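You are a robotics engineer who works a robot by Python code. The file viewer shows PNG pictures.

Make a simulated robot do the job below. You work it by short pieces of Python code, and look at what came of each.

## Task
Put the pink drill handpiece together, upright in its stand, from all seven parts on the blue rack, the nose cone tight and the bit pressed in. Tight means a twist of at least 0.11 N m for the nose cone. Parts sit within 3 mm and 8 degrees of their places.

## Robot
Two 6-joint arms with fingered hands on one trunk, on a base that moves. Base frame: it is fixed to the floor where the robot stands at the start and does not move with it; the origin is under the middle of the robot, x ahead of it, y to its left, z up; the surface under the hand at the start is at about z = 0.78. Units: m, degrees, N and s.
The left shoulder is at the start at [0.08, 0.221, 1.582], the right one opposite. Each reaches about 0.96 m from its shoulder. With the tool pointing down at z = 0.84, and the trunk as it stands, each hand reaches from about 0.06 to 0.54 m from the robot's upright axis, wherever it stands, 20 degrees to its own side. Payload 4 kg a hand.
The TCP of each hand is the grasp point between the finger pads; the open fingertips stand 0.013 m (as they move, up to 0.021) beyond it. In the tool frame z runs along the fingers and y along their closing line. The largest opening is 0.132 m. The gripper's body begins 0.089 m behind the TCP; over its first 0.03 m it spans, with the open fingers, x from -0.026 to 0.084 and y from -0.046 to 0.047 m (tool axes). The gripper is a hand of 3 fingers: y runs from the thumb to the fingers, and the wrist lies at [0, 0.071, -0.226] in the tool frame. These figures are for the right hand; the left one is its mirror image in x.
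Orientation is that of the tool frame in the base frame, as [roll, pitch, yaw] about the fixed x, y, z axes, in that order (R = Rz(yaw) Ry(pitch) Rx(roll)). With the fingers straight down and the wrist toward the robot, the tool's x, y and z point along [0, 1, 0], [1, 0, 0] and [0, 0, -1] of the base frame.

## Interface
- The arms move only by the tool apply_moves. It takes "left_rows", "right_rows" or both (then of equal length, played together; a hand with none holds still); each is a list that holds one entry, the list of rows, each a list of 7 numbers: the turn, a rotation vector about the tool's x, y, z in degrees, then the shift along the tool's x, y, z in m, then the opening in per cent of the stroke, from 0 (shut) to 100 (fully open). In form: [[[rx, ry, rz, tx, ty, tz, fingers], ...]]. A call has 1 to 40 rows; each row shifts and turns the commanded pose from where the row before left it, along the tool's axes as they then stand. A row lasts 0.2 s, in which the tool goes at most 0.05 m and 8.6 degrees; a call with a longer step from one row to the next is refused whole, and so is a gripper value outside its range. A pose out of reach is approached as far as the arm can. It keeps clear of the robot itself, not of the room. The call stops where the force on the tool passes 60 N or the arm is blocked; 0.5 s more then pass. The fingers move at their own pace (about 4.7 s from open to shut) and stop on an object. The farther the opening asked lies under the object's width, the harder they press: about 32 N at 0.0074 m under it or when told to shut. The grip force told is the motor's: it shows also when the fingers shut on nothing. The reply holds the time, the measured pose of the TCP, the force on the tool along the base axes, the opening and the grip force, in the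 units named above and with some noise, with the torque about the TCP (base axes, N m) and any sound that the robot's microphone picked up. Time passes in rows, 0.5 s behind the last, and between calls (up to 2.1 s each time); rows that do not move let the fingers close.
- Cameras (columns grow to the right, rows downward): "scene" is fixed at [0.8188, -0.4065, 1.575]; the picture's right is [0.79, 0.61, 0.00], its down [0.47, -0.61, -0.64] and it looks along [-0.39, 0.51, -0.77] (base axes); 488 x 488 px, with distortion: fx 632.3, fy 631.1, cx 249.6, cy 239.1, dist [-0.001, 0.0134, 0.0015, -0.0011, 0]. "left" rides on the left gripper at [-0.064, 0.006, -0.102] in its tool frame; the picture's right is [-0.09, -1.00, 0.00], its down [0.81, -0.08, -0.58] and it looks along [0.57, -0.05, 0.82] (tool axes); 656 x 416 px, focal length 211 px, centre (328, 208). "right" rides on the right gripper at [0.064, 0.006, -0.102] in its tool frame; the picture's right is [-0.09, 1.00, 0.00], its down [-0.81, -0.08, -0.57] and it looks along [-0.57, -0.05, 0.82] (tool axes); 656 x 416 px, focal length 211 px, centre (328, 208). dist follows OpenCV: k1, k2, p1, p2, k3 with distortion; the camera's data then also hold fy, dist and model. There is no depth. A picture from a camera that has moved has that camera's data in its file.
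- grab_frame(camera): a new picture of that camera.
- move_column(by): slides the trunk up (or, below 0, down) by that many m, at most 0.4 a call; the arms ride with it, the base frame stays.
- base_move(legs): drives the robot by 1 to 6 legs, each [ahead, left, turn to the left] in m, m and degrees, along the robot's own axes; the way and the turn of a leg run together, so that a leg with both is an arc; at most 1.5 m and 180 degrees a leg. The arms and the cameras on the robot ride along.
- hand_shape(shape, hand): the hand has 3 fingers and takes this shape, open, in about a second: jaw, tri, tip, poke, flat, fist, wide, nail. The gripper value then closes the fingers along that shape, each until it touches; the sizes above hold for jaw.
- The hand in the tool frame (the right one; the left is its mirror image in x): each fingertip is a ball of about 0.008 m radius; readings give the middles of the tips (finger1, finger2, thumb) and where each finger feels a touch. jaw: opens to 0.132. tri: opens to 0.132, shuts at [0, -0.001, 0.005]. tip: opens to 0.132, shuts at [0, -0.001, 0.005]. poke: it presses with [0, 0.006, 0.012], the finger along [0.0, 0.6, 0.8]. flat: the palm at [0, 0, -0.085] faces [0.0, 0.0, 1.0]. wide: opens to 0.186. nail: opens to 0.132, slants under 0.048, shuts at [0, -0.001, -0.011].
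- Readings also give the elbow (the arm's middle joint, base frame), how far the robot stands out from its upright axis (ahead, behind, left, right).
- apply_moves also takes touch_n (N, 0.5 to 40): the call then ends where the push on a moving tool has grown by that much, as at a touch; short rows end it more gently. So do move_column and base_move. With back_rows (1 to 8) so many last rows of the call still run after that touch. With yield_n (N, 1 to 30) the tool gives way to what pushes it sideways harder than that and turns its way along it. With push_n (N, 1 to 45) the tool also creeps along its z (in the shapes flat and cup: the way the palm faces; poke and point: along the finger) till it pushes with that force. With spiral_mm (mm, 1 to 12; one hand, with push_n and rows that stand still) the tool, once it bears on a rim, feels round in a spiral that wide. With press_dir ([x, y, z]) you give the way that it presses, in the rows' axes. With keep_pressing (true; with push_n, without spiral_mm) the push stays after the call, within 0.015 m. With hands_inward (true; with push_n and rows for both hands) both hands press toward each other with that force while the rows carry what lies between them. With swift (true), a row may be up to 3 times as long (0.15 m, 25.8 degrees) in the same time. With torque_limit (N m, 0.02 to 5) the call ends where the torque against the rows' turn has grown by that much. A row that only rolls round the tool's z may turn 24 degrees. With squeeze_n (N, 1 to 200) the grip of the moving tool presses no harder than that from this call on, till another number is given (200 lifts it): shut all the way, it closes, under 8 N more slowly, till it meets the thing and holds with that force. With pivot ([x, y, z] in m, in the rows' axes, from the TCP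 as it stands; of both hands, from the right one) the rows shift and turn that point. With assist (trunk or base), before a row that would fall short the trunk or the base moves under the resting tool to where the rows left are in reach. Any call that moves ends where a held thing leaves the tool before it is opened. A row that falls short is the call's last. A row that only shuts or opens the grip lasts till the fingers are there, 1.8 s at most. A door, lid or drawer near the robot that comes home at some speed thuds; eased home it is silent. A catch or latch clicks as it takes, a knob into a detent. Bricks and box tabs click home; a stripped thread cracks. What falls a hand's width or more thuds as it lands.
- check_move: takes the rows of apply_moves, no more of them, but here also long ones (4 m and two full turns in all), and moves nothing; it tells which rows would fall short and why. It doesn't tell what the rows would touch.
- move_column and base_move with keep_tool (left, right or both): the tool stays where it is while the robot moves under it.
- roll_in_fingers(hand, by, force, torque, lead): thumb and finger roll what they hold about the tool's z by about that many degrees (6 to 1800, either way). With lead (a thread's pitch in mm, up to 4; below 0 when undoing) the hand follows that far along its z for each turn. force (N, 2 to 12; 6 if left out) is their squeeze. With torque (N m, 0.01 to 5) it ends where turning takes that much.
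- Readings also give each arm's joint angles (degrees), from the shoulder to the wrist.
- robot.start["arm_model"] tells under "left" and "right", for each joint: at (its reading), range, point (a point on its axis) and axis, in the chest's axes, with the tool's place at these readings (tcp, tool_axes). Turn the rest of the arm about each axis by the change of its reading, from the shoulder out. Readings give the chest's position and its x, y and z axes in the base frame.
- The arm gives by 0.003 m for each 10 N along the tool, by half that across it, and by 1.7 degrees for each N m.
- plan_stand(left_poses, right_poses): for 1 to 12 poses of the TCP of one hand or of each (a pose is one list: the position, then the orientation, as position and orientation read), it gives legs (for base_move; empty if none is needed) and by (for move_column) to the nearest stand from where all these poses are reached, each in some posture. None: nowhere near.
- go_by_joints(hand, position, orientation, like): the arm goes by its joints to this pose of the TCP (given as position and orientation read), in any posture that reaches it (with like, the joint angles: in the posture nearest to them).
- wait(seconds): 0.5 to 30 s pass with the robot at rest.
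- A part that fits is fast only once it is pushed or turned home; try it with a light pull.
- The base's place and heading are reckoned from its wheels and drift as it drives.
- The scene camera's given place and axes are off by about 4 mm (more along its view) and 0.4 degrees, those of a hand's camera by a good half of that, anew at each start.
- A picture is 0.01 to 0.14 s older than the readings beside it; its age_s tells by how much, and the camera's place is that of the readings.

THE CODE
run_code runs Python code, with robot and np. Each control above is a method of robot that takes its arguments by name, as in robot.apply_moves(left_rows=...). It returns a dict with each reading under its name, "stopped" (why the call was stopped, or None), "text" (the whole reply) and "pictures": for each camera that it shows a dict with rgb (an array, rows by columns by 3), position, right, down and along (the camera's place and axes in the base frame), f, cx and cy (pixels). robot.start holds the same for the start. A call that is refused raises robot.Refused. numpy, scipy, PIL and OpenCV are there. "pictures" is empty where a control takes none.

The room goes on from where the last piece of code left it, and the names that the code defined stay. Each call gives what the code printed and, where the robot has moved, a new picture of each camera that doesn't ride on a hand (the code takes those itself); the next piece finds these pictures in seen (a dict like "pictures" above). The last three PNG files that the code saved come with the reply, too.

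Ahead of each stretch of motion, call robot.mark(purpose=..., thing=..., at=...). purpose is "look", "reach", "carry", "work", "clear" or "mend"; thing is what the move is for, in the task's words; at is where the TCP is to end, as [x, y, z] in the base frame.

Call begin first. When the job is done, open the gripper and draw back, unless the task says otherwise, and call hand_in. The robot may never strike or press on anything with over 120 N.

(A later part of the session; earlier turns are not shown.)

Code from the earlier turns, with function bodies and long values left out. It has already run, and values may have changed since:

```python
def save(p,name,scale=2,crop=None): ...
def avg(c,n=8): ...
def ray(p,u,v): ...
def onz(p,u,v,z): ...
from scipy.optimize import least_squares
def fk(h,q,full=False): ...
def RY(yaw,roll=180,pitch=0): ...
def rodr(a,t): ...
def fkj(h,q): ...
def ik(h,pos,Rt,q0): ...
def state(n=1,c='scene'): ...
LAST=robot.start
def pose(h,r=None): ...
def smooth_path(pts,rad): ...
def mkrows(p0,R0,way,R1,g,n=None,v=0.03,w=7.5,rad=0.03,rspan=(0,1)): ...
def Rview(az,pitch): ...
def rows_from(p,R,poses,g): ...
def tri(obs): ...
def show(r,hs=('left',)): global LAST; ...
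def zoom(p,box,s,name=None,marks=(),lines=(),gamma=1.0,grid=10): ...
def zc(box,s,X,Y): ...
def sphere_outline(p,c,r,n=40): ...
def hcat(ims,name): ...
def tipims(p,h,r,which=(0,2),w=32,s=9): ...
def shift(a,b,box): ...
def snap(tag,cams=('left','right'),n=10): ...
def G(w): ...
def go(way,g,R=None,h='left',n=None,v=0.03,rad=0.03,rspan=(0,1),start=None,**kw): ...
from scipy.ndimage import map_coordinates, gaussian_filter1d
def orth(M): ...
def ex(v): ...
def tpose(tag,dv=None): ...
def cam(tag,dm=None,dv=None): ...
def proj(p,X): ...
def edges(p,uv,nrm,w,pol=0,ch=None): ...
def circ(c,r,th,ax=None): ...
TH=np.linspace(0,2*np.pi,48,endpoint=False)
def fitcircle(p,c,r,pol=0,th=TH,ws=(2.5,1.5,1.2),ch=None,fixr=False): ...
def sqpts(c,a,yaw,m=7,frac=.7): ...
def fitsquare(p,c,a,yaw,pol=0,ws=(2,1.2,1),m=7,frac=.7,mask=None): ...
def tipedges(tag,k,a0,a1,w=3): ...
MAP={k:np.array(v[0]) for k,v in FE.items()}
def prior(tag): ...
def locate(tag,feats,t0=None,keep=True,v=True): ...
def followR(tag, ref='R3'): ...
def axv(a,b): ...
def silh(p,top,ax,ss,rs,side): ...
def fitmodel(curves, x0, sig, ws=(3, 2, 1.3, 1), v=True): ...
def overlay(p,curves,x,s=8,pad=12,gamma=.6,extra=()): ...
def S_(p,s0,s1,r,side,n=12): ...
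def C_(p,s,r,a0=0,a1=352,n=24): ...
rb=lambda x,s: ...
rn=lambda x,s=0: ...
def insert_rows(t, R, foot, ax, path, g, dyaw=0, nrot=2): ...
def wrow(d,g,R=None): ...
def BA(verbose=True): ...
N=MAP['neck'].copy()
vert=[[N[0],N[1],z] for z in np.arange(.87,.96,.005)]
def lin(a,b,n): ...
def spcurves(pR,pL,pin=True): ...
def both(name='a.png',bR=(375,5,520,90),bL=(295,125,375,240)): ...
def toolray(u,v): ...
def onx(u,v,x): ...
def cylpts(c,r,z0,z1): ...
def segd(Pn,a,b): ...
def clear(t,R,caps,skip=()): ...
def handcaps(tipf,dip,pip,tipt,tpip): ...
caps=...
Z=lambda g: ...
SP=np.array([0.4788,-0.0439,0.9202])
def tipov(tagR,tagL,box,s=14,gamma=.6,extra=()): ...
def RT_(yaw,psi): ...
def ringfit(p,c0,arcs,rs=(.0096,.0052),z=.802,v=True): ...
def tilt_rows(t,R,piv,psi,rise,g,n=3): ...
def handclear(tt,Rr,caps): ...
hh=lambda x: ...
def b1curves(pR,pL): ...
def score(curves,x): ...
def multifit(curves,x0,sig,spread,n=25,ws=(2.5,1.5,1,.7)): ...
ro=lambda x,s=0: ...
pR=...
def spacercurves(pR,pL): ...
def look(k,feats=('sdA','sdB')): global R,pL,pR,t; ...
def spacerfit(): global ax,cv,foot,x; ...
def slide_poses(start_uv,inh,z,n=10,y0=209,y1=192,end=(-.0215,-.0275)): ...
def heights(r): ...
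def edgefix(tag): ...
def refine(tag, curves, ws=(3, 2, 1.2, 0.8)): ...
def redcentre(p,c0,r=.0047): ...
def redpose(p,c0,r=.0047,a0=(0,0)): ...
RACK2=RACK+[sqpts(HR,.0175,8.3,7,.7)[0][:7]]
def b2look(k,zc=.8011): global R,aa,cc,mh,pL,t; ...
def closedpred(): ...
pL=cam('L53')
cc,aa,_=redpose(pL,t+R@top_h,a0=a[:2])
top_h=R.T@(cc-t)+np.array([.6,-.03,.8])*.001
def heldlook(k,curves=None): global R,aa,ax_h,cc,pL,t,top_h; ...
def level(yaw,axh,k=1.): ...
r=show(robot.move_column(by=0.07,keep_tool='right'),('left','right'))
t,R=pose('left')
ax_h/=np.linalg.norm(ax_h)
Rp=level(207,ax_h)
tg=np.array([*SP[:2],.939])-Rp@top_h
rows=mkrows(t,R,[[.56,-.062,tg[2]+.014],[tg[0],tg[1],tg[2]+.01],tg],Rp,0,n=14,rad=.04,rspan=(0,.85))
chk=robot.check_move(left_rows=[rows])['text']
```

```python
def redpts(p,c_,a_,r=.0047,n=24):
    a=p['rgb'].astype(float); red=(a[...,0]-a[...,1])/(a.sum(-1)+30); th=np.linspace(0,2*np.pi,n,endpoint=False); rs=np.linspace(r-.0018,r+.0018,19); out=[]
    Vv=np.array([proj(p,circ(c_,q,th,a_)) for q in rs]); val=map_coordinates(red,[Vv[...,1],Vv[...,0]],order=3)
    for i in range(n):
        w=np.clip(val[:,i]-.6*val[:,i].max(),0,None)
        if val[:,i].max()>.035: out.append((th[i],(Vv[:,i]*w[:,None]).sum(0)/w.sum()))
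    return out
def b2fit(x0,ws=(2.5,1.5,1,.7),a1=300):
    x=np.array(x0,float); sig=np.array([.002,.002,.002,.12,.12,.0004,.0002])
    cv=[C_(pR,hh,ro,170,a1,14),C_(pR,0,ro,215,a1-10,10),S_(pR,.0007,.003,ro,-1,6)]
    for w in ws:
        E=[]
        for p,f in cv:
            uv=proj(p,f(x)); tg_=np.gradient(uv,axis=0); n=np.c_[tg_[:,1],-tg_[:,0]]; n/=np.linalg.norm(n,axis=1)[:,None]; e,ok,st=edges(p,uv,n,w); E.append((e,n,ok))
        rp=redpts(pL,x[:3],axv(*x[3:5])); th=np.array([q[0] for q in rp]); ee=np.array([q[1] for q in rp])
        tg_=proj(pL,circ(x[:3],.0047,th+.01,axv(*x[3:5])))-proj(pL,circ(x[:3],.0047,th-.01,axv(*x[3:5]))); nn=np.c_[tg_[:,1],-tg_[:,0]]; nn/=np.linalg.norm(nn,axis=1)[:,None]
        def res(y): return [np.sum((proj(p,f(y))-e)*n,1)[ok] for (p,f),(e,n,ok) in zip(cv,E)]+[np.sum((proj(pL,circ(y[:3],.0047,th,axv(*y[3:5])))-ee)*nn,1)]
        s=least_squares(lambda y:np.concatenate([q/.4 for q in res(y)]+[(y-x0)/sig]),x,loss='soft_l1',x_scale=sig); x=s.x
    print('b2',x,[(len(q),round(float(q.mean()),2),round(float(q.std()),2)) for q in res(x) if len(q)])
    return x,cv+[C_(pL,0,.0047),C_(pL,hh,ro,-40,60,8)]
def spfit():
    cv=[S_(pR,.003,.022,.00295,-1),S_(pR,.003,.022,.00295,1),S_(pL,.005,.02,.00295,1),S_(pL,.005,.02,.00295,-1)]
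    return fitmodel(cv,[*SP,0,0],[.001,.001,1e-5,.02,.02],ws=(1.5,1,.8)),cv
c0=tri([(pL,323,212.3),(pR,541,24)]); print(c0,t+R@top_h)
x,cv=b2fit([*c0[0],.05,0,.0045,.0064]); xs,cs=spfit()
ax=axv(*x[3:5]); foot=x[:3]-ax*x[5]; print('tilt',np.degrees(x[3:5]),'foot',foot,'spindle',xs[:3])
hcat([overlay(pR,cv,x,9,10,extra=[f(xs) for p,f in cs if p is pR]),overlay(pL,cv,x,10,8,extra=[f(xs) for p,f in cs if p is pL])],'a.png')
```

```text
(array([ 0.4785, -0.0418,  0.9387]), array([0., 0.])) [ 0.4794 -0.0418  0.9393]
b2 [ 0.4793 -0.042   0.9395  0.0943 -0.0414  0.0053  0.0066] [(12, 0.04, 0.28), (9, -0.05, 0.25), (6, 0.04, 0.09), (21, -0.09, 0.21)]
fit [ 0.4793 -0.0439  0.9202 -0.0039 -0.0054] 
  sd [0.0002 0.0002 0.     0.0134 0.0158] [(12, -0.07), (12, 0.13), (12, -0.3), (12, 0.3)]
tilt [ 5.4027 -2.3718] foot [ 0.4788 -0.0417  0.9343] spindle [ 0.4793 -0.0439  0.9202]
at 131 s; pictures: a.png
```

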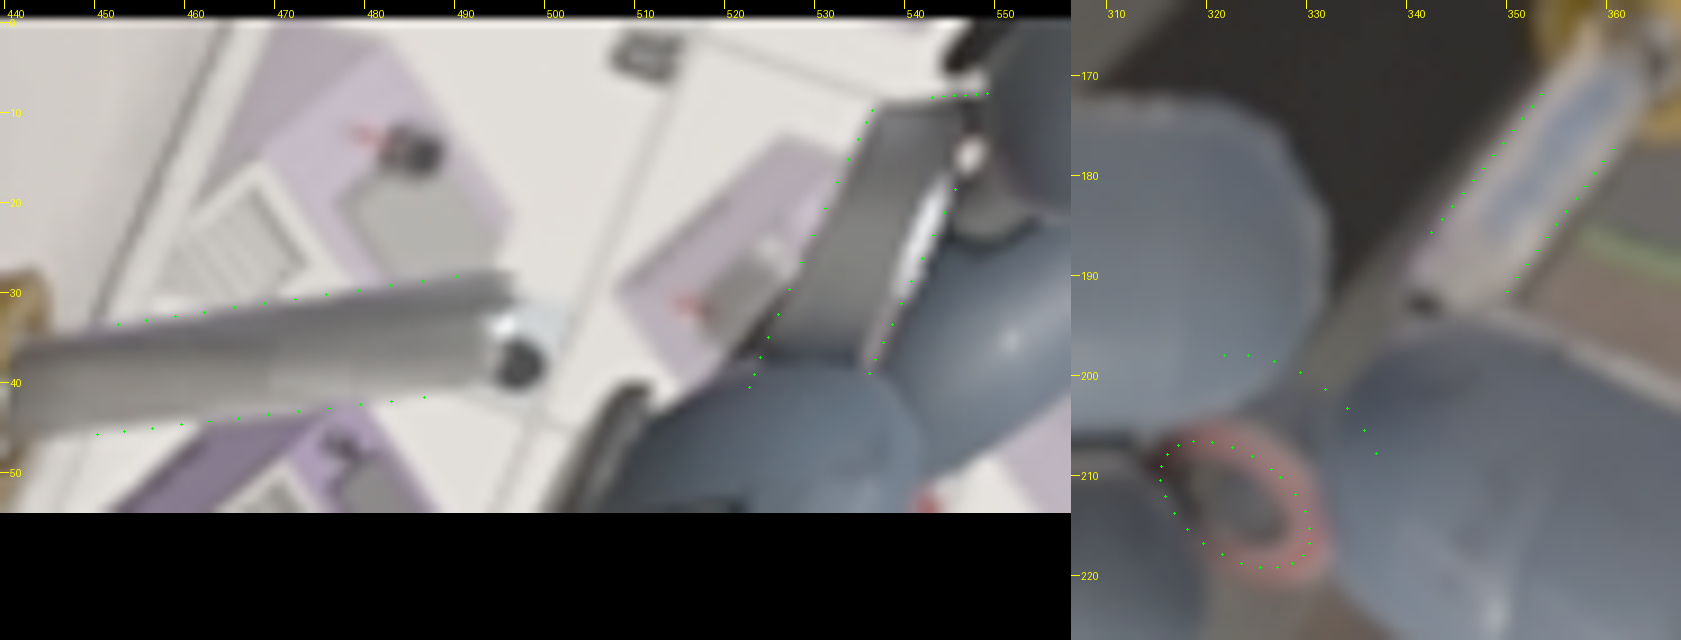

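```python
SP=np.array([xs[0],xs[1],.9202]); top_h=R.T@(x[:3]-t); ax_h=R.T@ax
rows,end=insert_rows(t,R,foot,axv(.085,-.035),lin(foot,[SP[0],SP[1]+.0004,.9228],5),0,nrot=4)
show(robot.apply_moves(left_rows=[rows]))
def b2check(k):
    global x,cv,xs,cs,ax,foot
    snap(k,n=16); 
    globals().update(pR=followR(f'R{k}','R8')); tt,RR=locate(f'L{k}',['sdA','sdB'],keep=False); globals().update(t=tt,R=RR,pL=cam(f'L{k}'))
    a=R@ax_h; x,cv=b2fit([*(t+R@top_h),a[0],a[1],.005,.0065],ws=(1.5,1,.7),a1=290); xs,cs=spfit()
    ax=axv(*x[3:5]); foot=x[:3]-ax*x[5]; print('pred',t+R@top_h,'tilt',np.degrees(x[3:5]),'foot',foot,'spindle',xs[:3],'off',(foot-xs[:3]))
    hcat([overlay(pR,cv,x,11,10,extra=[f(xs)[:5] for p,f in cs if p is pR]+[circ(foot,.0033,TH[::2],ax)]),overlay(pL,cv,x,11,8,extra=[f(xs) for p,f in cs if p is pL])],'a.png')
b2check(57)
```

```text
t 132.5 stopped: None | chest [0.0026, -0.0008, 1.4029]
  left [0.4819, -0.0407, 0.9197] [153.3, -12.6, -150.0] F [1.3, -0.5, 0.4] M [0.03, -0.01, -0.03] open 0.0035 grip 3.3 
   tips [[-0.0114, 0.0068, -0.0116], [0.0125, 0.0105, -0.0098], [0.0002, -0.0098, -0.0123]] q [-30.1, 25.6, 0.0, 81.9, 17.8, -101.3, 156.1]
   left_touch : [None, [0.0076, 0.0055, -0.0032], [0.0033, -0.0047, -0.0098]]
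   left joints allow a turn about the tool's z of : [40.0, -20.0]
R57 shift [[0.45, -0.01], [0.06, -0.05], [0.15, -0.14]]
L57 pose [ 0.4803 -0.0406  0.9201] [ 153.26  -12.66 -149.96] vs readings [-0.0011  0.0013  0.0001] {'sdA': [-0.08, 0.09], 'sdB': [-0.06, -0.14]}
b2 [ 0.4793 -0.0442  0.9301  0.0066  0.0102  0.0059  0.0068] [(11, 0.02, 0.11), (9, -0.08, 0.24), (4, 0.11, 0.21), (22, -0.16, 0.32)]
fit [ 0.4793 -0.0439  0.9202 -0.0012 -0.0042] 
  sd [0.0002 0.0002 0.     0.0128 0.0151] [(12, -0.1), (11, 0.15), (12, -0.12), (9, 0.28)]
pred [ 0.4789 -0.0443  0.9298] tilt [0.3787 0.5854] foot [ 0.4793 -0.0442  0.9242] spindle [ 0.4793 -0.0439  0.9202] off [-0.     -0.0003  0.004 ]
at 133 s; pictures: scene, a.png
```

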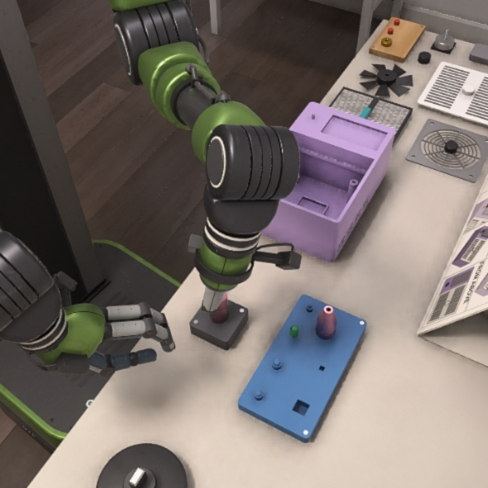

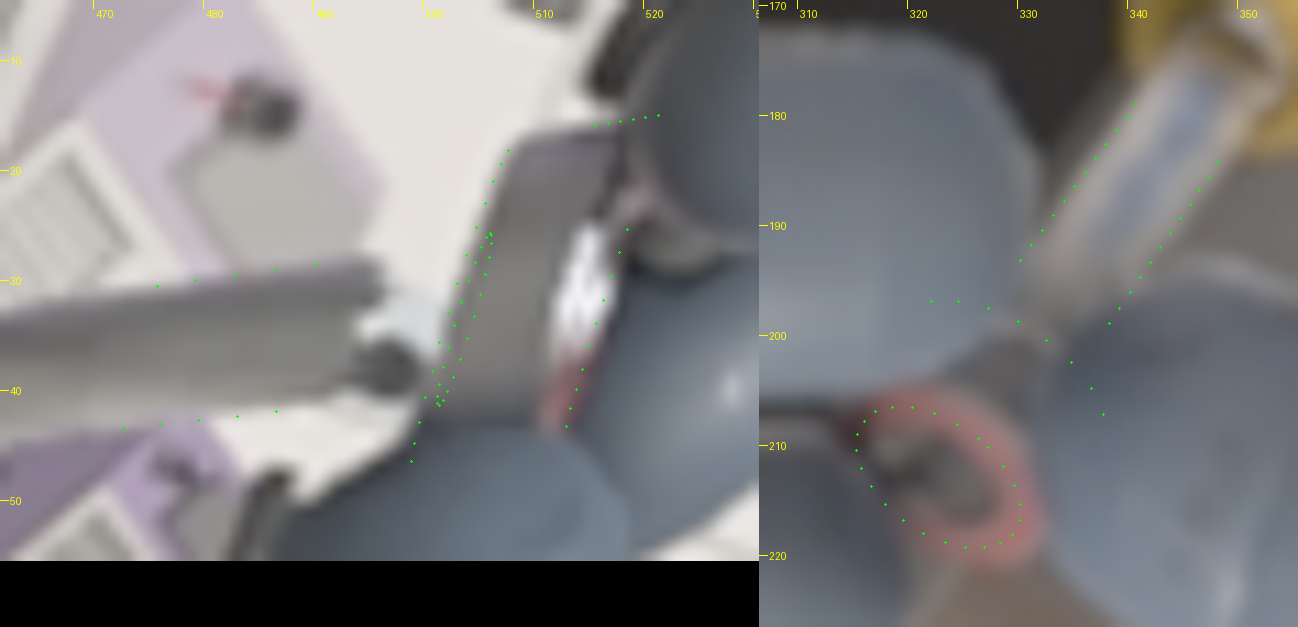

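```python
import inspect
def b2fit(x0,ws=(2.5,1.5,1,.7),a1=300,sr=.0003):
    x=np.array(x0,float); sig=np.array([.002,.002,.002,.12,.12,.0004,sr])
    cv=[C_(pR,hh,ro,170,a1,14),C_(pR,0,ro,10,80,10),S_(pR,.0012,.004,ro,-1,6)]
    for w in ws:
        E=[]
        for p,f in cv:
            uv=proj(p,f(x)); tg_=np.gradient(uv,axis=0); n=np.c_[tg_[:,1],-tg_[:,0]]; n/=np.linalg.norm(n,axis=1)[:,None]; e,ok,st=edges(p,uv,n,w); E.append((e,n,ok))
        rp=redpts(pL,x[:3],axv(*x[3:5])); th=np.array([q[0] for q in rp]); ee=np.array([q[1] for q in rp])
        tg_=proj(pL,circ(x[:3],.0047,th+.01,axv(*x[3:5])))-proj(pL,circ(x[:3],.0047,th-.01,axv(*x[3:5]))); nn=np.c_[tg_[:,1],-tg_[:,0]]; nn/=np.linalg.norm(nn,axis=1)[:,None]
        def res(y): return [np.sum((proj(p,f(y))-e)*n,1)[ok] for (p,f),(e,n,ok) in zip(cv,E)]+[np.sum((proj(pL,circ(y[:3],.0047,th,axv(*y[3:5])))-ee)*nn,1)]
        s=least_squares(lambda y:np.concatenate([q/.4 for q in res(y)]+[(y-x0)/sig]),x,loss='soft_l1',x_scale=sig); x=s.x
    print('b2',x,[(len(q),round(float(q.mean()),2),round(float(q.std()),2)) for q in res(x) if len(q)])
    return x,cv+[C_(pL,0,.0047),C_(pL,hh,ro,-40,60,8)]
for r0,sr in ((.0062,1e-5),(.0065,1e-5),(.0064,.0005)):
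    x,cv=b2fit([.4786,-.0443,.929,0,0,.0048,r0],ws=(1.5,1,.7),a1=290,sr=sr); ax=axv(*x[3:5]); foot=x[:3]-ax*x[5]; print('tilt',np.degrees(x[3:5]),'off',foot-xs[:3])
hcat([overlay(pR,cv,x,13,8,extra=[f(xs)[:3] for p,f in cs if p is pR]),overlay(pL,cv,x,13,8,extra=[f(xs) for p,f in cs if p is pL]+[circ(xs[:3],.003,TH[::3])])],'a.png')
```

```text
b2 [ 0.4784 -0.0444  0.9294 -0.0014  0.008   0.005   0.0062] [(11, 0.02, 0.17), (8, -0.06, 0.14), (6, -0.09, 0.2), (22, -0.08, 0.29)]
tilt [-0.0798  0.4593] off [-0.0009 -0.0005  0.0042]
b2 [ 0.4786 -0.0444  0.9294 -0.0076  0.0335  0.0051  0.0065] [(10, 0.02, 0.23), (9, -0.15, 0.2), (6, -0.21, 0.22), (22, -0.11, 0.31)]
tilt [-0.438   1.9174] off [-0.0007 -0.0006  0.0041]
b2 [ 0.4783 -0.0443  0.9293 -0.0066  0.0006  0.0049  0.0061] [(10, 0.01, 0.13), (8, -0.01, 0.2), (6, -0.02, 0.16), (22, -0.04, 0.29)]
tilt [-0.3804  0.0365] off [-0.001  -0.0004  0.0042]
at 133 s; pictures: a.png
```

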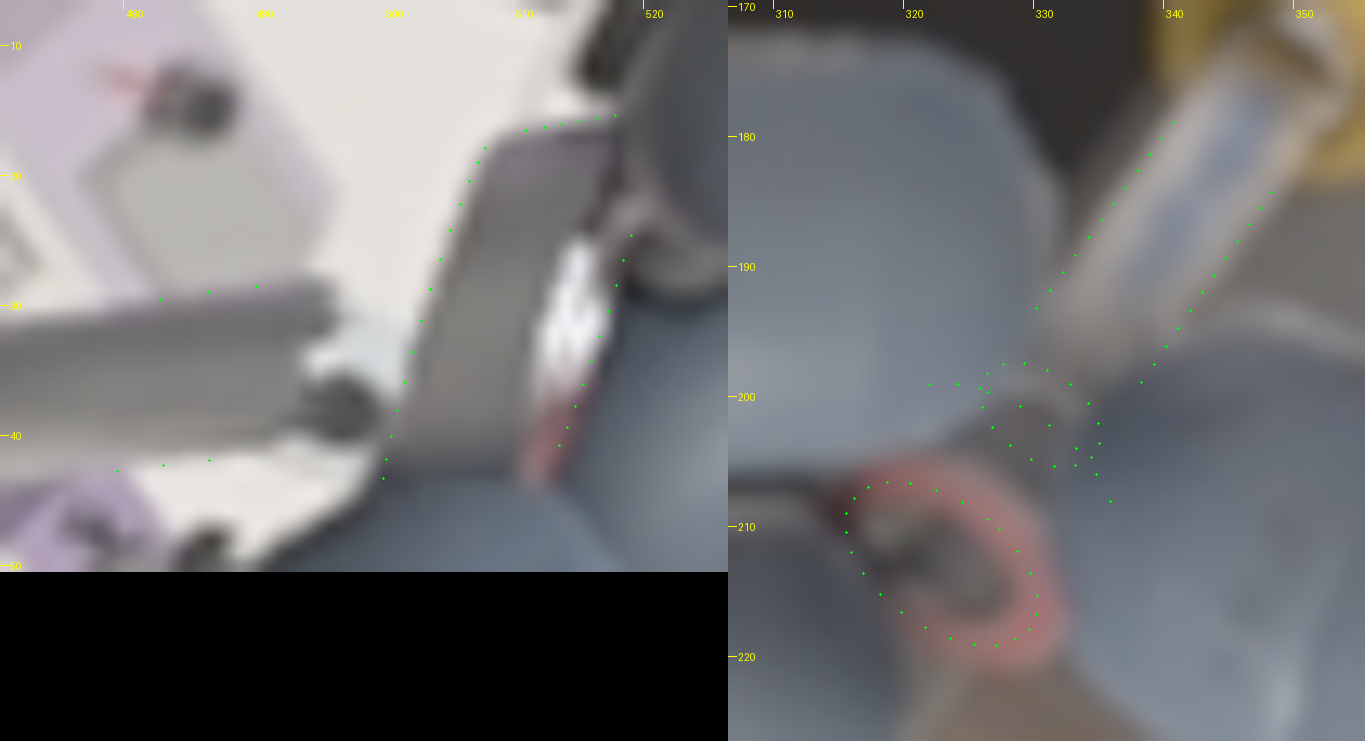

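```python
top_h=R.T@(x[:3]-t); ax_h=R.T@ax
def b2check(k):
    global x,cv,xs,cs,ax,foot
    snap(k,n=16); 
    globals().update(pR=followR(f'R{k}','R8')); tt,RR=locate(f'L{k}',['sdA','sdB'],keep=False); globals().update(t=tt,R=RR,pL=cam(f'L{k}'))
    a=R@ax_h; x,cv=b2fit([*(t+R@top_h),a[0],a[1],.0049,.0061],ws=(1.5,1,.7),a1=290,sr=.0001)
    cs=[S_(pR,.009,.022,.00295,-1),S_(pR,.009,.022,.00295,1),S_(pL,.012,.024,.00295,1),S_(pL,.014,.024,.00295,-1)]
    xs=fitmodel(cs,[*SP,0,0],[.001,.001,1e-5,.005,.005],ws=(1.5,1,.8))
    print('spacer top',fitcircle(pL,[*N[:2],.892],.0066,0,th=np.radians(np.linspace(130,290,16)))[:2])
    ax=axv(*x[3:5]); foot=x[:3]-ax*x[5]; print('pred',t+R@top_h,'tilt',np.degrees(x[3:5]),'foot',foot,'spindle',xs[:3],'off',(foot-xs[:3]))
    hcat([overlay(pR,cv,x,11,10,extra=[f(xs)[:3] for p,f in cs if p is pR]),overlay(pL,cv,x,11,8,extra=[f(xs) for p,f in cs if p is pL]+[circ(xs[:3],.003,TH[::3])])],'a.png')
print('spacer top',fitcircle(pL,[*N[:2],.892],.0066,0,th=np.radians(np.linspace(130,290,16)))[:2])
show(robot.apply_moves(left_rows=[[wrow([.0003,.00015,-.0015],0,R)]*2]))
b2check(58)
```

```text
spacer top (array([ 0.4793, -0.0437,  0.892 ]), np.float64(0.00716815877122747))
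t 133.5 stopped: None | chest [0.0025, -0.0007, 1.4029]
  left [0.4816, -0.0401, 0.9154] [153.3, -12.6, -150.0] F [0.3, 0.2, -1.0] M [0.07, 0.0, 0.05] open 0.0035 grip 3.2 
   tips [[-0.0114, 0.0068, -0.0116], [0.0125, 0.0105, -0.0098], [0.0002, -0.0098, -0.0123]] q [-30.1, 25.4, 0.0, 81.5, 17.7, -100.7, 155.8]
   left_touch : [None, [0.0067, 0.0056, -0.0045], [0.0026, -0.0045, -0.009]]
   left joints allow a turn about the tool's z of : [40.0, -20.0]
R58 shift [[0.37, -0.07], [0.04, -0.07], [0.12, -0.14]]
L58 pose [ 0.4803 -0.04    0.9158] [ 153.33  -12.67 -149.97] vs readings [-0.0005  0.0002  0.    ] {'sdA': [-0.05, 0.08], 'sdB': [0.02, -0.08]}
b2 [ 0.4783 -0.0438  0.9252  0.0042 -0.0254  0.0051  0.0059] [(12, -0.03, 0.35), (10, -0.07, 0.27), (6, -0.09, 0.12), (21, -0.15, 0.23)]
fit [ 0.4794 -0.0438  0.9202  0.0008 -0.0005] 
  sd [0.0001 0.0001 0.     0.005  0.0049] [(12, -0.02), (11, 0.05), (12, -0.26), (11, 0.28)]
spacer top (array([ 0.4787, -0.0439,  0.892 ]), np.float64(0.00673232725706469))
pred [ 0.4783 -0.0437  0.925 ] tilt [ 0.2414 -1.4558] foot [ 0.4783 -0.0436  0.9202] spindle [ 0.4794 -0.0438  0.9202] off [-0.0011  0.0002 -0.    ]
at 133 s; pictures: scene, a.png
```

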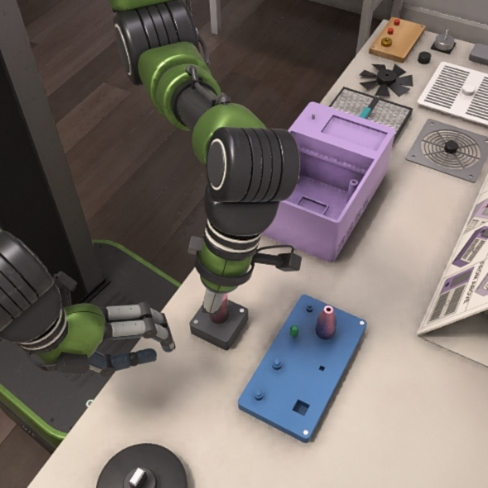

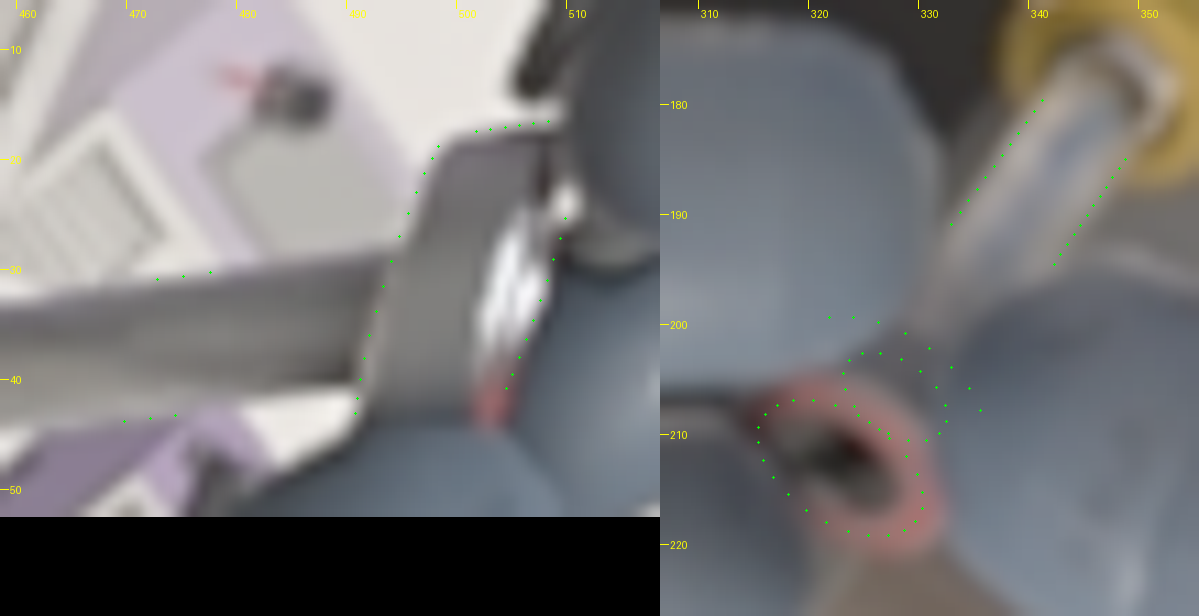

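```python
show(robot.apply_moves(left_rows=[[wrow([.0006,-.0001,0],0,R)]]))
b2check(59)
```

```text
t 134.2 stopped: None | chest [0.0025, -0.0008, 1.4029]
  left [0.4824, -0.0401, 0.9142] [153.3, -12.6, -150.0] F [0.3, 0.9, -0.4] M [-0.01, 0.02, -0.02] open 0.0035 grip 3.3 
   tips [[-0.0114, 0.0068, -0.0116], [0.0125, 0.0105, -0.0098], [0.0002, -0.0098, -0.0123]] q [-30.1, 25.6, 0.0, 81.3, 17.7, -100.7, 155.8]
   left_touch : [None, [0.0073, 0.0059, -0.0043], [0.003, -0.0044, -0.0097]]
   left joints allow a turn about the tool's z of : [40.0, -20.0]
R59 shift [[0.44, -0.04], [0.07, -0.09], [0.14, -0.13]]
L59 pose [ 0.4814 -0.0407  0.9154] [ 153.32  -12.68 -149.97] vs readings [-0.0005  0.0003  0.0003] {'sdA': [-0.08, 0.01], 'sdB': [0.03, 0.01]}
b2 [ 0.4797 -0.0443  0.9251 -0.0245 -0.0121  0.0047  0.0061] [(11, 0.01, 0.35), (10, -0.01, 0.16), (6, 0.02, 0.06), (21, -0.07, 0.21)]
fit [ 0.4794 -0.0438  0.9202  0.0009 -0.0013] 
  sd [0.0001 0.0001 0.     0.0051 0.0054] [(12, -0.03), (11, 0.06), (12, -0.03), (11, 0.04)]
spacer top (array([ 0.4794, -0.0436,  0.892 ]), np.float64(0.006980694519834393))
pred [ 0.4794 -0.0444  0.9246] tilt [-1.4056 -0.6922] foot [ 0.4798 -0.0443  0.9204] spindle [ 0.4794 -0.0438  0.9202] off [ 0.0004 -0.0004  0.0002]
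at 134 s; pictures: scene, a.png
```

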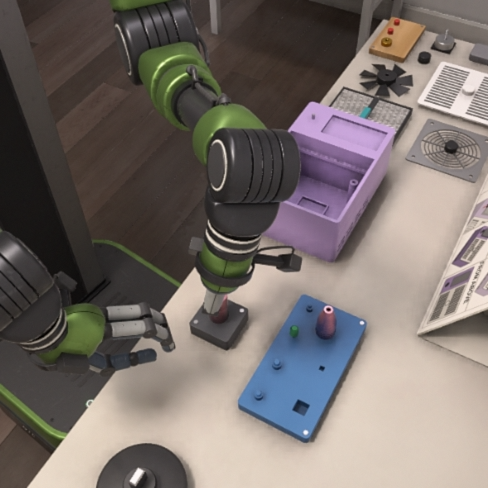

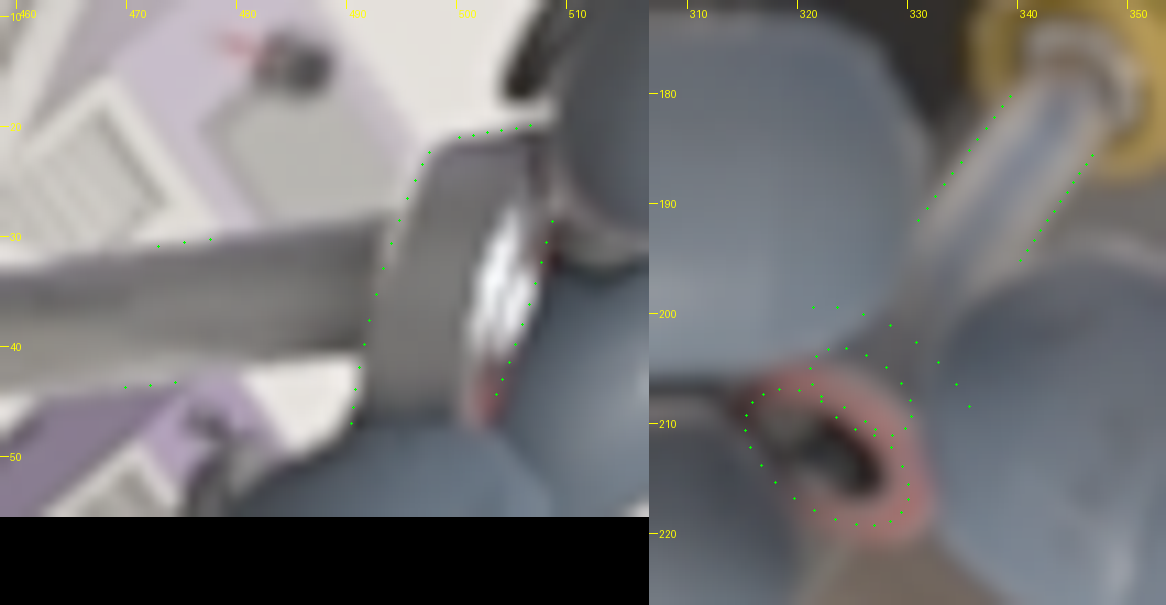

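```python
show(robot.apply_moves(left_rows=[[wrow([-.0001,.0001,-.0008],0,R)]*2]))
b2check(60)
```

```text
t 135.0 stopped: None | chest [0.0025, -0.0007, 1.4029]
  left [0.4821, -0.0398, 0.9127] [153.3, -12.6, -150.0] F [-0.6, -0.6, 0.9] M [-0.01, 0.02, 0.0] open 0.0035 grip 3.4 
   tips [[-0.0114, 0.0068, -0.0116], [0.0125, 0.0105, -0.0098], [0.0002, -0.0098, -0.0123]] q [-30.0, 25.6, 0.0, 81.2, 17.7, -100.5, 155.7]
   left_touch : [None, [0.0066, 0.0068, -0.0039], [0.0033, -0.0053, -0.0088]]
   left joints allow a turn about the tool's z of : [40.0, -20.0]
R60 shift [[0.44, 0.07], [0.06, -0.04], [0.14, -0.14]]
L60 pose [ 0.4813 -0.04    0.9142] [ 153.34  -12.63 -150.01] vs readings [-0.0007  0.0004  0.0005] {'sdA': [-0.13, -0.02], 'sdB': [0.06, 0.06]}
b2 [ 0.4799 -0.0436  0.9241 -0.0409 -0.0053  0.0048  0.0062] [(8, 0.01, 0.32), (9, 0.04, 0.13), (6, 0.05, 0.09), (21, -0.03, 0.19)]
fit [ 0.4798 -0.0438  0.9202  0.0013 -0.0028] 
  sd [0.0001 0.0002 0.     0.0055 0.0074] [(12, -0.02), (10, 0.03), (12, 0.08), (12, -0.07)]
spacer top (array([ 0.4792, -0.0439,  0.892 ]), np.float64(0.006693863560844838))
pred [ 0.4793 -0.0437  0.9234] tilt [-2.3427 -0.3013] foot [ 0.48   -0.0436  0.9193] spindle [ 0.4798 -0.0438  0.9202] off [ 0.0003  0.0002 -0.0009]
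at 135 s; pictures: scene, a.png
```

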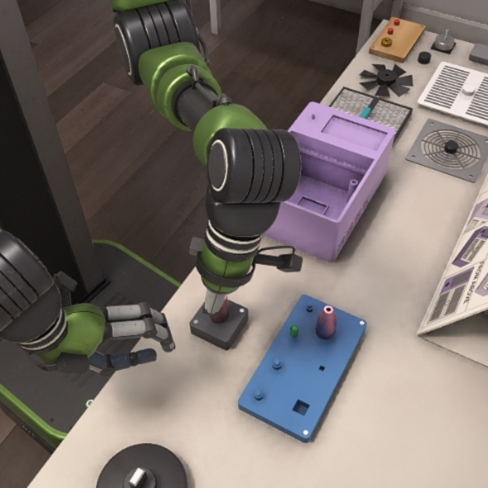

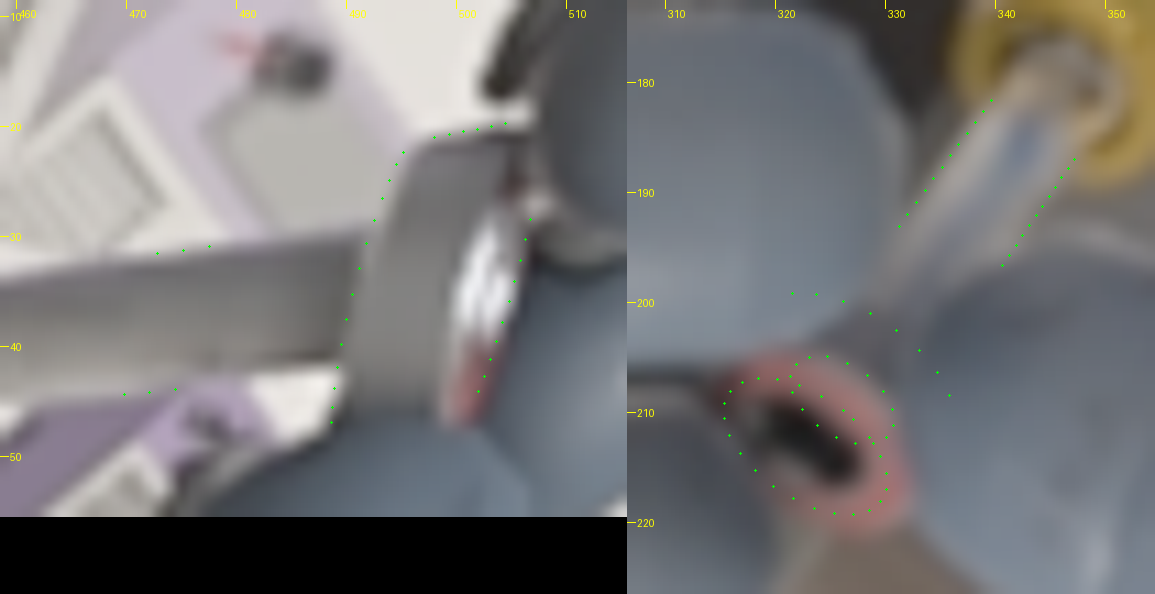

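```python
show(robot.apply_moves(left_rows=[[wrow([-.0001,0,-.0012],0,R)]*4],touch_n=3))
look(61); print('pred top',t+R@top_h)
both(bR=(430,5,520,70),bL=(295,160,365,235))
```

```text
t 136.2 stopped: None | chest [0.0025, -0.0007, 1.4029]
  left [0.4823, -0.0392, 0.909] [153.3, -12.6, -150.0] F [0.4, -0.4, 0.2] M [-0.01, 0.02, 0.02] open 0.0035 grip 3.4 
   tips [[-0.0114, 0.0068, -0.0116], [0.0125, 0.0105, -0.0098], [0.0002, -0.0098, -0.0123]] q [-30.1, 25.4, 0.0, 80.5, 17.7, -99.7, 155.5]
   left_touch : [None, [0.0067, 0.0053, -0.0035], [0.0032, -0.0049, -0.0091]]
   left joints allow a turn about the tool's z of : [40.0, -20.0]
R61 shift [[0.42, -0.03], [0.17, -0.07], [0.14, -0.14]]
L61 pose [ 0.4813 -0.0407  0.9095] [ 153.3   -12.69 -150.07] vs readings [-0.0003 -0.0004  0.0001] {'sdA': [-0.04, 0.07], 'sdB': [0.07, -0.03]}
pred top [ 0.4792 -0.0444  0.9188]
at 136 s; pictures: scene, a.png
```

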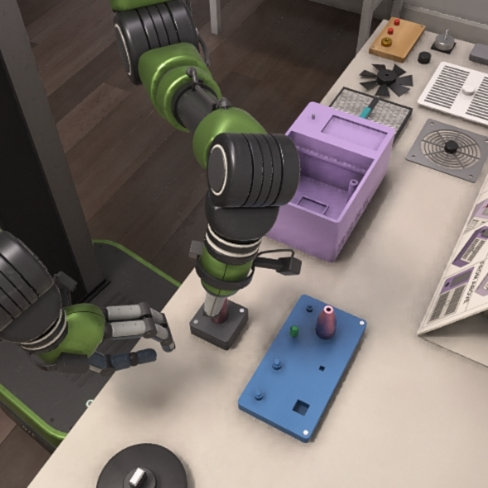

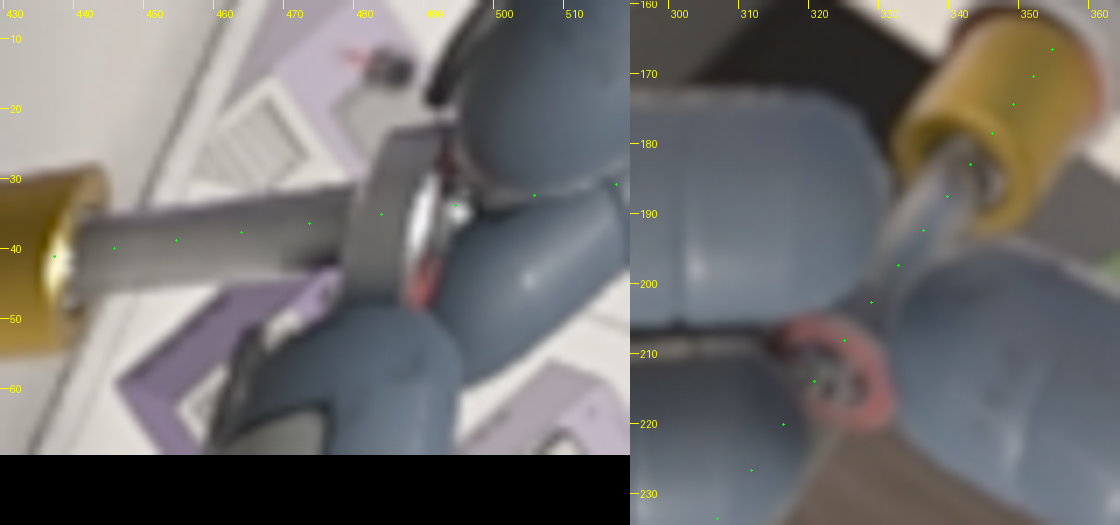

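```python
robot.mark(purpose='clear',thing='small bearing on the spindle',at=[0.52,-0.015,0.95])
show(robot.apply_moves(left_rows=[[Z(G(.018))]]))
look(62); im1=zoom(pR,(405,5,520,80),7,gamma=.7)
p_=pR['rgb'].astype(float); uv=proj(pR,circ([*N[:2],.897],.0047,TH)); print('red at seat',map_coordinates(p_[...,0]-p_[...,1],uv[:,::-1].T).mean())
im1.save('a.png')
```

```text
t 137.4 stopped: None | chest [0.0025, -0.0008, 1.4029]
  left [0.4822, -0.0392, 0.9088] [153.3, -12.6, -150.0] F [-0.4, -0.4, -0.4] M [0.0, 0.0, -0.02] open 0.0176 grip 0.1 
   tips [[-0.0117, 0.0165, -0.011], [0.0118, 0.0166, -0.01], [0.0, -0.0176, -0.0126]] q [-30.1, 25.4, 0.0, 80.5, 17.7, -99.7, 155.5]
   left_mean force : [0.39, -0.08, -0.03]
   right_mean force : [0.02, -0.16, 0.05]
   left joints allow a turn about the tool's z of : [40.0, -20.0]
R62 shift [[0.42, -0.03], [0.21, -0.05], [0.15, -0.16]]
L62 pose [ 0.4813 -0.0408  0.9092] [ 153.31  -12.68 -150.06] vs readings [-0.0002 -0.0005 -0.0001] {'sdA': [-0.07, 0.1], 'sdB': [0.13, -0.08]}
red at seat 22.937107906058333
at 137 s; pictures: scene, a.png
```

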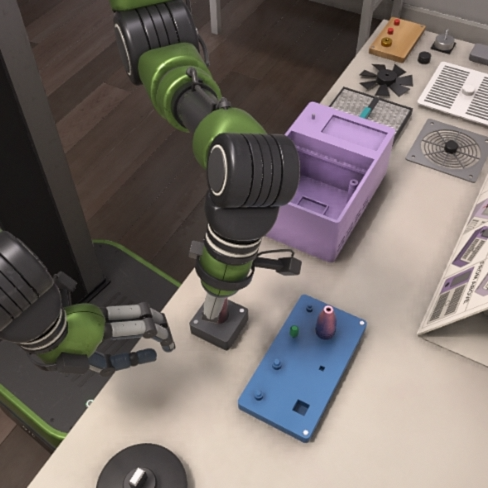

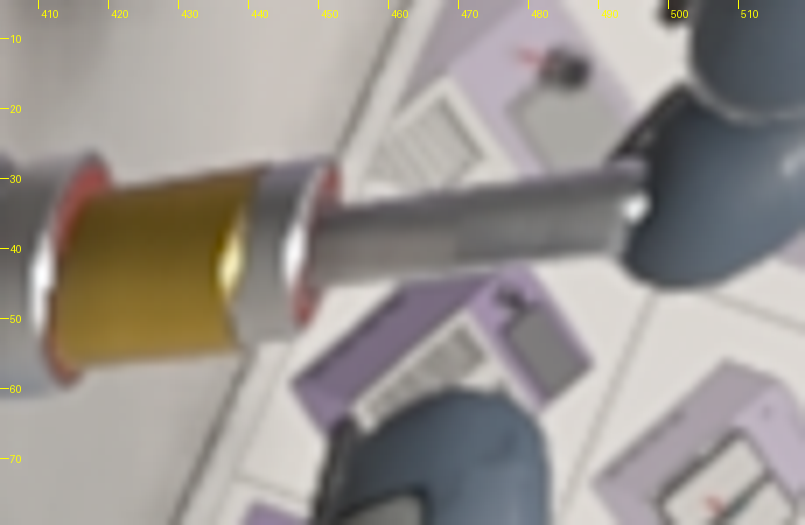

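```python
RK=RY(205)
robot.mark(purpose='clear',thing='small bearing on the spindle',at=[0.54,-0.01,0.945])
go([t+[0,0,.042],[0.54,-0.01,.945]],G(.04),R=RK,start=(t,R),n=8,rad=.015,rspan=(.15,1))
tg=MAP['cone']-RK@[0,.001,0]; tg[2]=.8175
robot.mark(purpose='reach',thing='nose cone',at=[*map(float,tg)])
show(robot.hand_shape(shape='tip',hand='left'))
look(63,('sdA','cone')); im1=zoom(pR,(375,5,520,80),8,gamma=.7,lines=[proj(pR,vert)]); im1.save('b.png')
xs,cs=spfit()
go([[tg[0],tg[1],.91],tg],G(.042),R=RK,start=(t,R),n=19)
snap(64,('left',)); t,R=locate('L64',['cone','dotA','dotB']); pL=cam('L64'); print('in hand',R.T@(MAP['cone']-t))
zoom(pL,(250,130,410,260),7,'a.png',gamma=.7)
```

```text
t 139.6 stopped: None | chest [0.0028, -0.0004, 1.4029]
  left [0.5405, -0.0074, 0.9451] [179.8, -0.1, -154.9] F [0.2, -1.1, -0.4] M [-0.02, -0.02, -0.01] open 0.04 grip 0.0 
   tips [[-0.0118, 0.0284, -0.0114], [0.0117, 0.0277, -0.0115], [0.0006, -0.0295, -0.0117]] q [-21.0, 15.4, 0.0, 101.3, 26.5, -86.2, 141.7]
   left joints allow a turn about the tool's z of : [50.0, -30.0]
t 140.5 stopped: None | chest [0.0028, -0.0005, 1.4029]
  left [0.5405, -0.0075, 0.9452] [179.8, 0.0, -154.8] F [-0.4, -0.5, -0.5] M [0.0, -0.01, 0.01] open 0.1305 grip 0.1 
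   tips [[-0.0124, 0.0732, 0.0053], [0.012, 0.073, 0.0056], [-0.0004, -0.0731, 0.0034]] q [-21.1, 15.4, 0.0, 101.4, 26.4, -86.1, 141.8]
R63 shift [[0.31, 0.16], [-0.41, 0.05], [0.1, 0.0]]
L63 pose [ 0.5393 -0.008   0.9452] [ 179.79   -0.02 -154.84] vs readings [-0.0006  0.0004 -0.0001] {'sdA': [0.03, -0.03], 'cone': [-0.07, 0.03]}
fit [ 0.4787 -0.045   0.9202 -0.0008  0.0076] 
  sd [0.0003 0.0003 0.     0.0143 0.0204] [(12, -0.05), (10, 0.09), (9, 0.25), (9, -0.17)]
t 144.6 stopped: None | chest [0.003, -0.0003, 1.4029]
  left [0.6124, 0.0322, 0.8176] [-179.9, -0.1, -154.8] F [0.9, 0.3, 0.3] M [0.01, -0.02, 0.01] open 0.0431 grip 0.0 
   tips [[-0.0115, 0.0287, 0.0052], [0.0121, 0.0292, 0.0052], [-0.0007, -0.0306, 0.0039]] q [-14.0, 21.4, 0.0, 70.8, 32.7, -67.8, 123.3]
   left joints allow a turn about the tool's z of : [100.0, -40.0]
L64 pose [0.6116 0.0308 0.817 ] [-179.87   -0.1  -154.8 ] vs readings [-0.0003 -0.0001  0.0001] {'cone': [-0.02, 0.08], 'dotA': [0.05, -0.02], 'dotB': [-0.03, -0.08]}
in hand [-0.0005  0.0005 -0.0354]
at 145 s; pictures: scene, b.png, a.png
```

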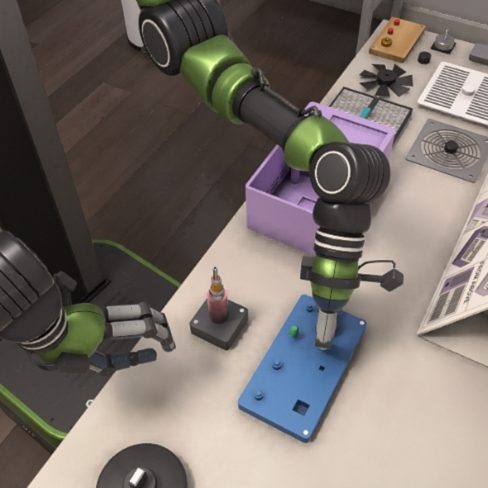

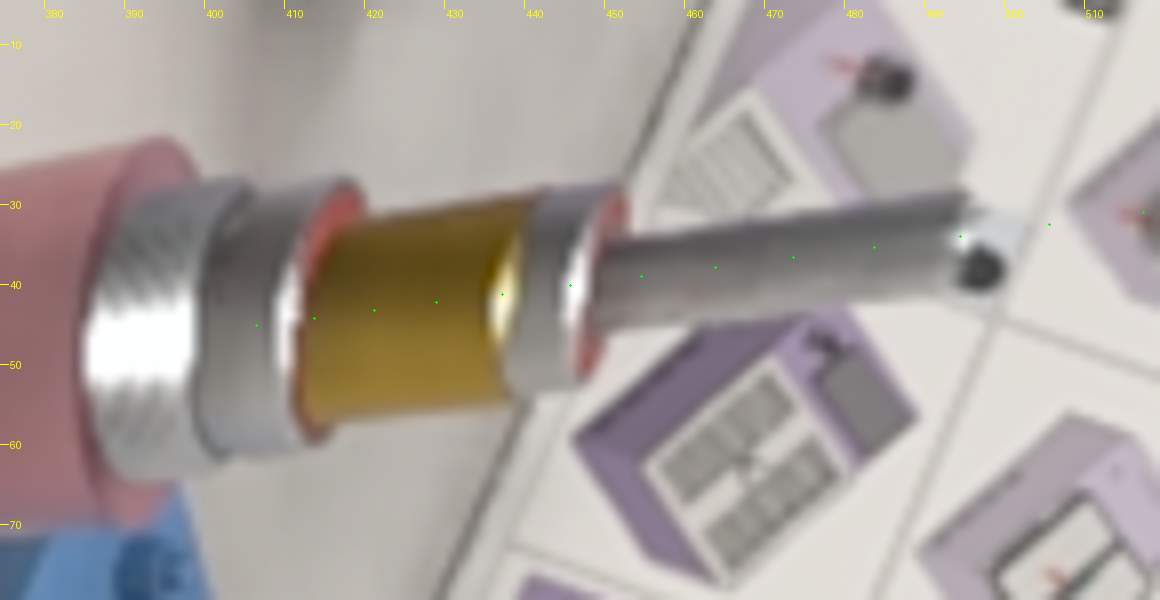

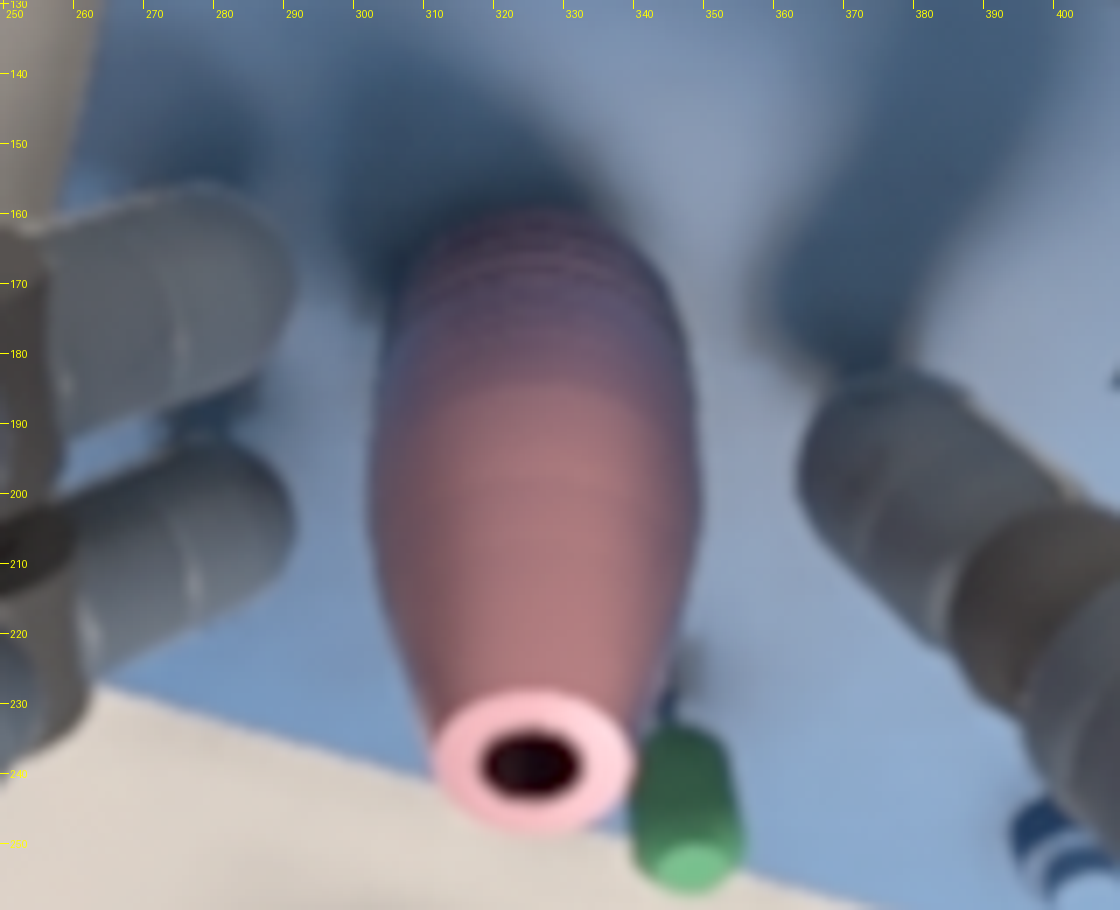

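```python
r=show(robot.apply_moves(left_rows=[[wrow([0,0,-.0025],G(.036),R)]+[Z(0)]*2],squeeze_n=8))
snap(65,('left',)); t,R=locate('L65',['dotA','dotB'],keep=False); pL=cam('L65'); c=fitcircle(pL,MAP['cone'],.0032,1); inh=R.T@(c[0]-t); print('in hand',inh,c[1])
robot.mark(purpose='carry',thing='nose cone onto the motor body',at=[0.479,-0.045,0.885])
r=show(robot.apply_moves(left_rows=[[wrow([0,0,.004],0,R),wrow([0,0,.008],0,R),wrow([0,0,.008],0,R)]]))
snap(66); t,R=locate('L66',['dotA','dotB'],keep=False); pL=cam('L66'); pR=followR('R66','R8'); c=fitcircle(pL,t+R@inh,.0032,1); print('in hand',R.T@(c[0]-t),c[1])
hcat([zoom(pL,(270,140,390,260),6,gamma=.7),zoom(pR,(375,85,470,135),8,gamma=.7)],'a.png')
```

```text
t 146.4 stopped: None | chest [0.0031, -0.0004, 1.4029]
  left [0.612, 0.0306, 0.8146] [-179.9, -0.1, -154.8] F [0.2, 0.1, 1.3] M [-0.04, -0.01, -0.02] open 0.0208 grip 7.6 
   tips [[-0.0124, 0.0182, 0.0059], [0.0121, 0.0186, 0.0056], [-0.0004, -0.0173, 0.0038]] q [-14.0, 21.5, 0.0, 70.4, 32.8, -67.5, 123.0]
   left_mean force : [0.03, -0.1, 0.03]
   left_touch : [[-0.0088, 0.0127, 0.005], [0.0079, 0.0139, 0.0056], [0.0002, -0.0109, 0.0037]]
   right_mean force : [-0.38, -0.11, -0.03]
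   left joints allow a turn about the tool's z of : [100.0, -40.0]
L65 pose [0.6121 0.0309 0.8143] [-179.89   -0.12 -154.83] vs readings [ 0.0006  0.0008 -0.0007] {'dotA': [-0.0, -0.02], 'dotB': [-0.02, -0.06]}
in hand [ 0.      0.0025 -0.038 ] 0.003213795598615989
t 147.5 stopped: None | chest [0.0031, -0.0003, 1.4029]
  left [0.6124, 0.0304, 0.8325] [-179.8, -0.1, -154.8] F [0.1, -0.6, 0.1] M [0.01, 0.02, -0.04] open 0.0208 grip 7.9 
   tips [[-0.0124, 0.0182, 0.0059], [0.0121, 0.0186, 0.0056], [-0.0004, -0.0173, 0.0038]] q [-14.0, 21.3, 0.0, 73.6, 32.2, -70.1, 124.8]
   left_touch : [[-0.0076, 0.0123, 0.0051], [0.0076, 0.0127, 0.0047], [0.0, -0.0113, 0.0039]]
   left joints allow a turn about the tool's z of : [160.0, -40.0]
L66 pose [0.6121 0.0304 0.8322] [-179.84   -0.12 -154.84] vs readings [-0.0003 -0.0003 -0.0005] {'dotA': [0.02, 0.05], 'dotB': [-0.03, -0.05]}
R66 shift [[0.28, 0.38], [-0.42, 0.16], [0.1, 0.04]]
in hand [-0.0002  0.0025 -0.038 ] 0.0032329185033648142
at 147 s; pictures: scene, a.png
```

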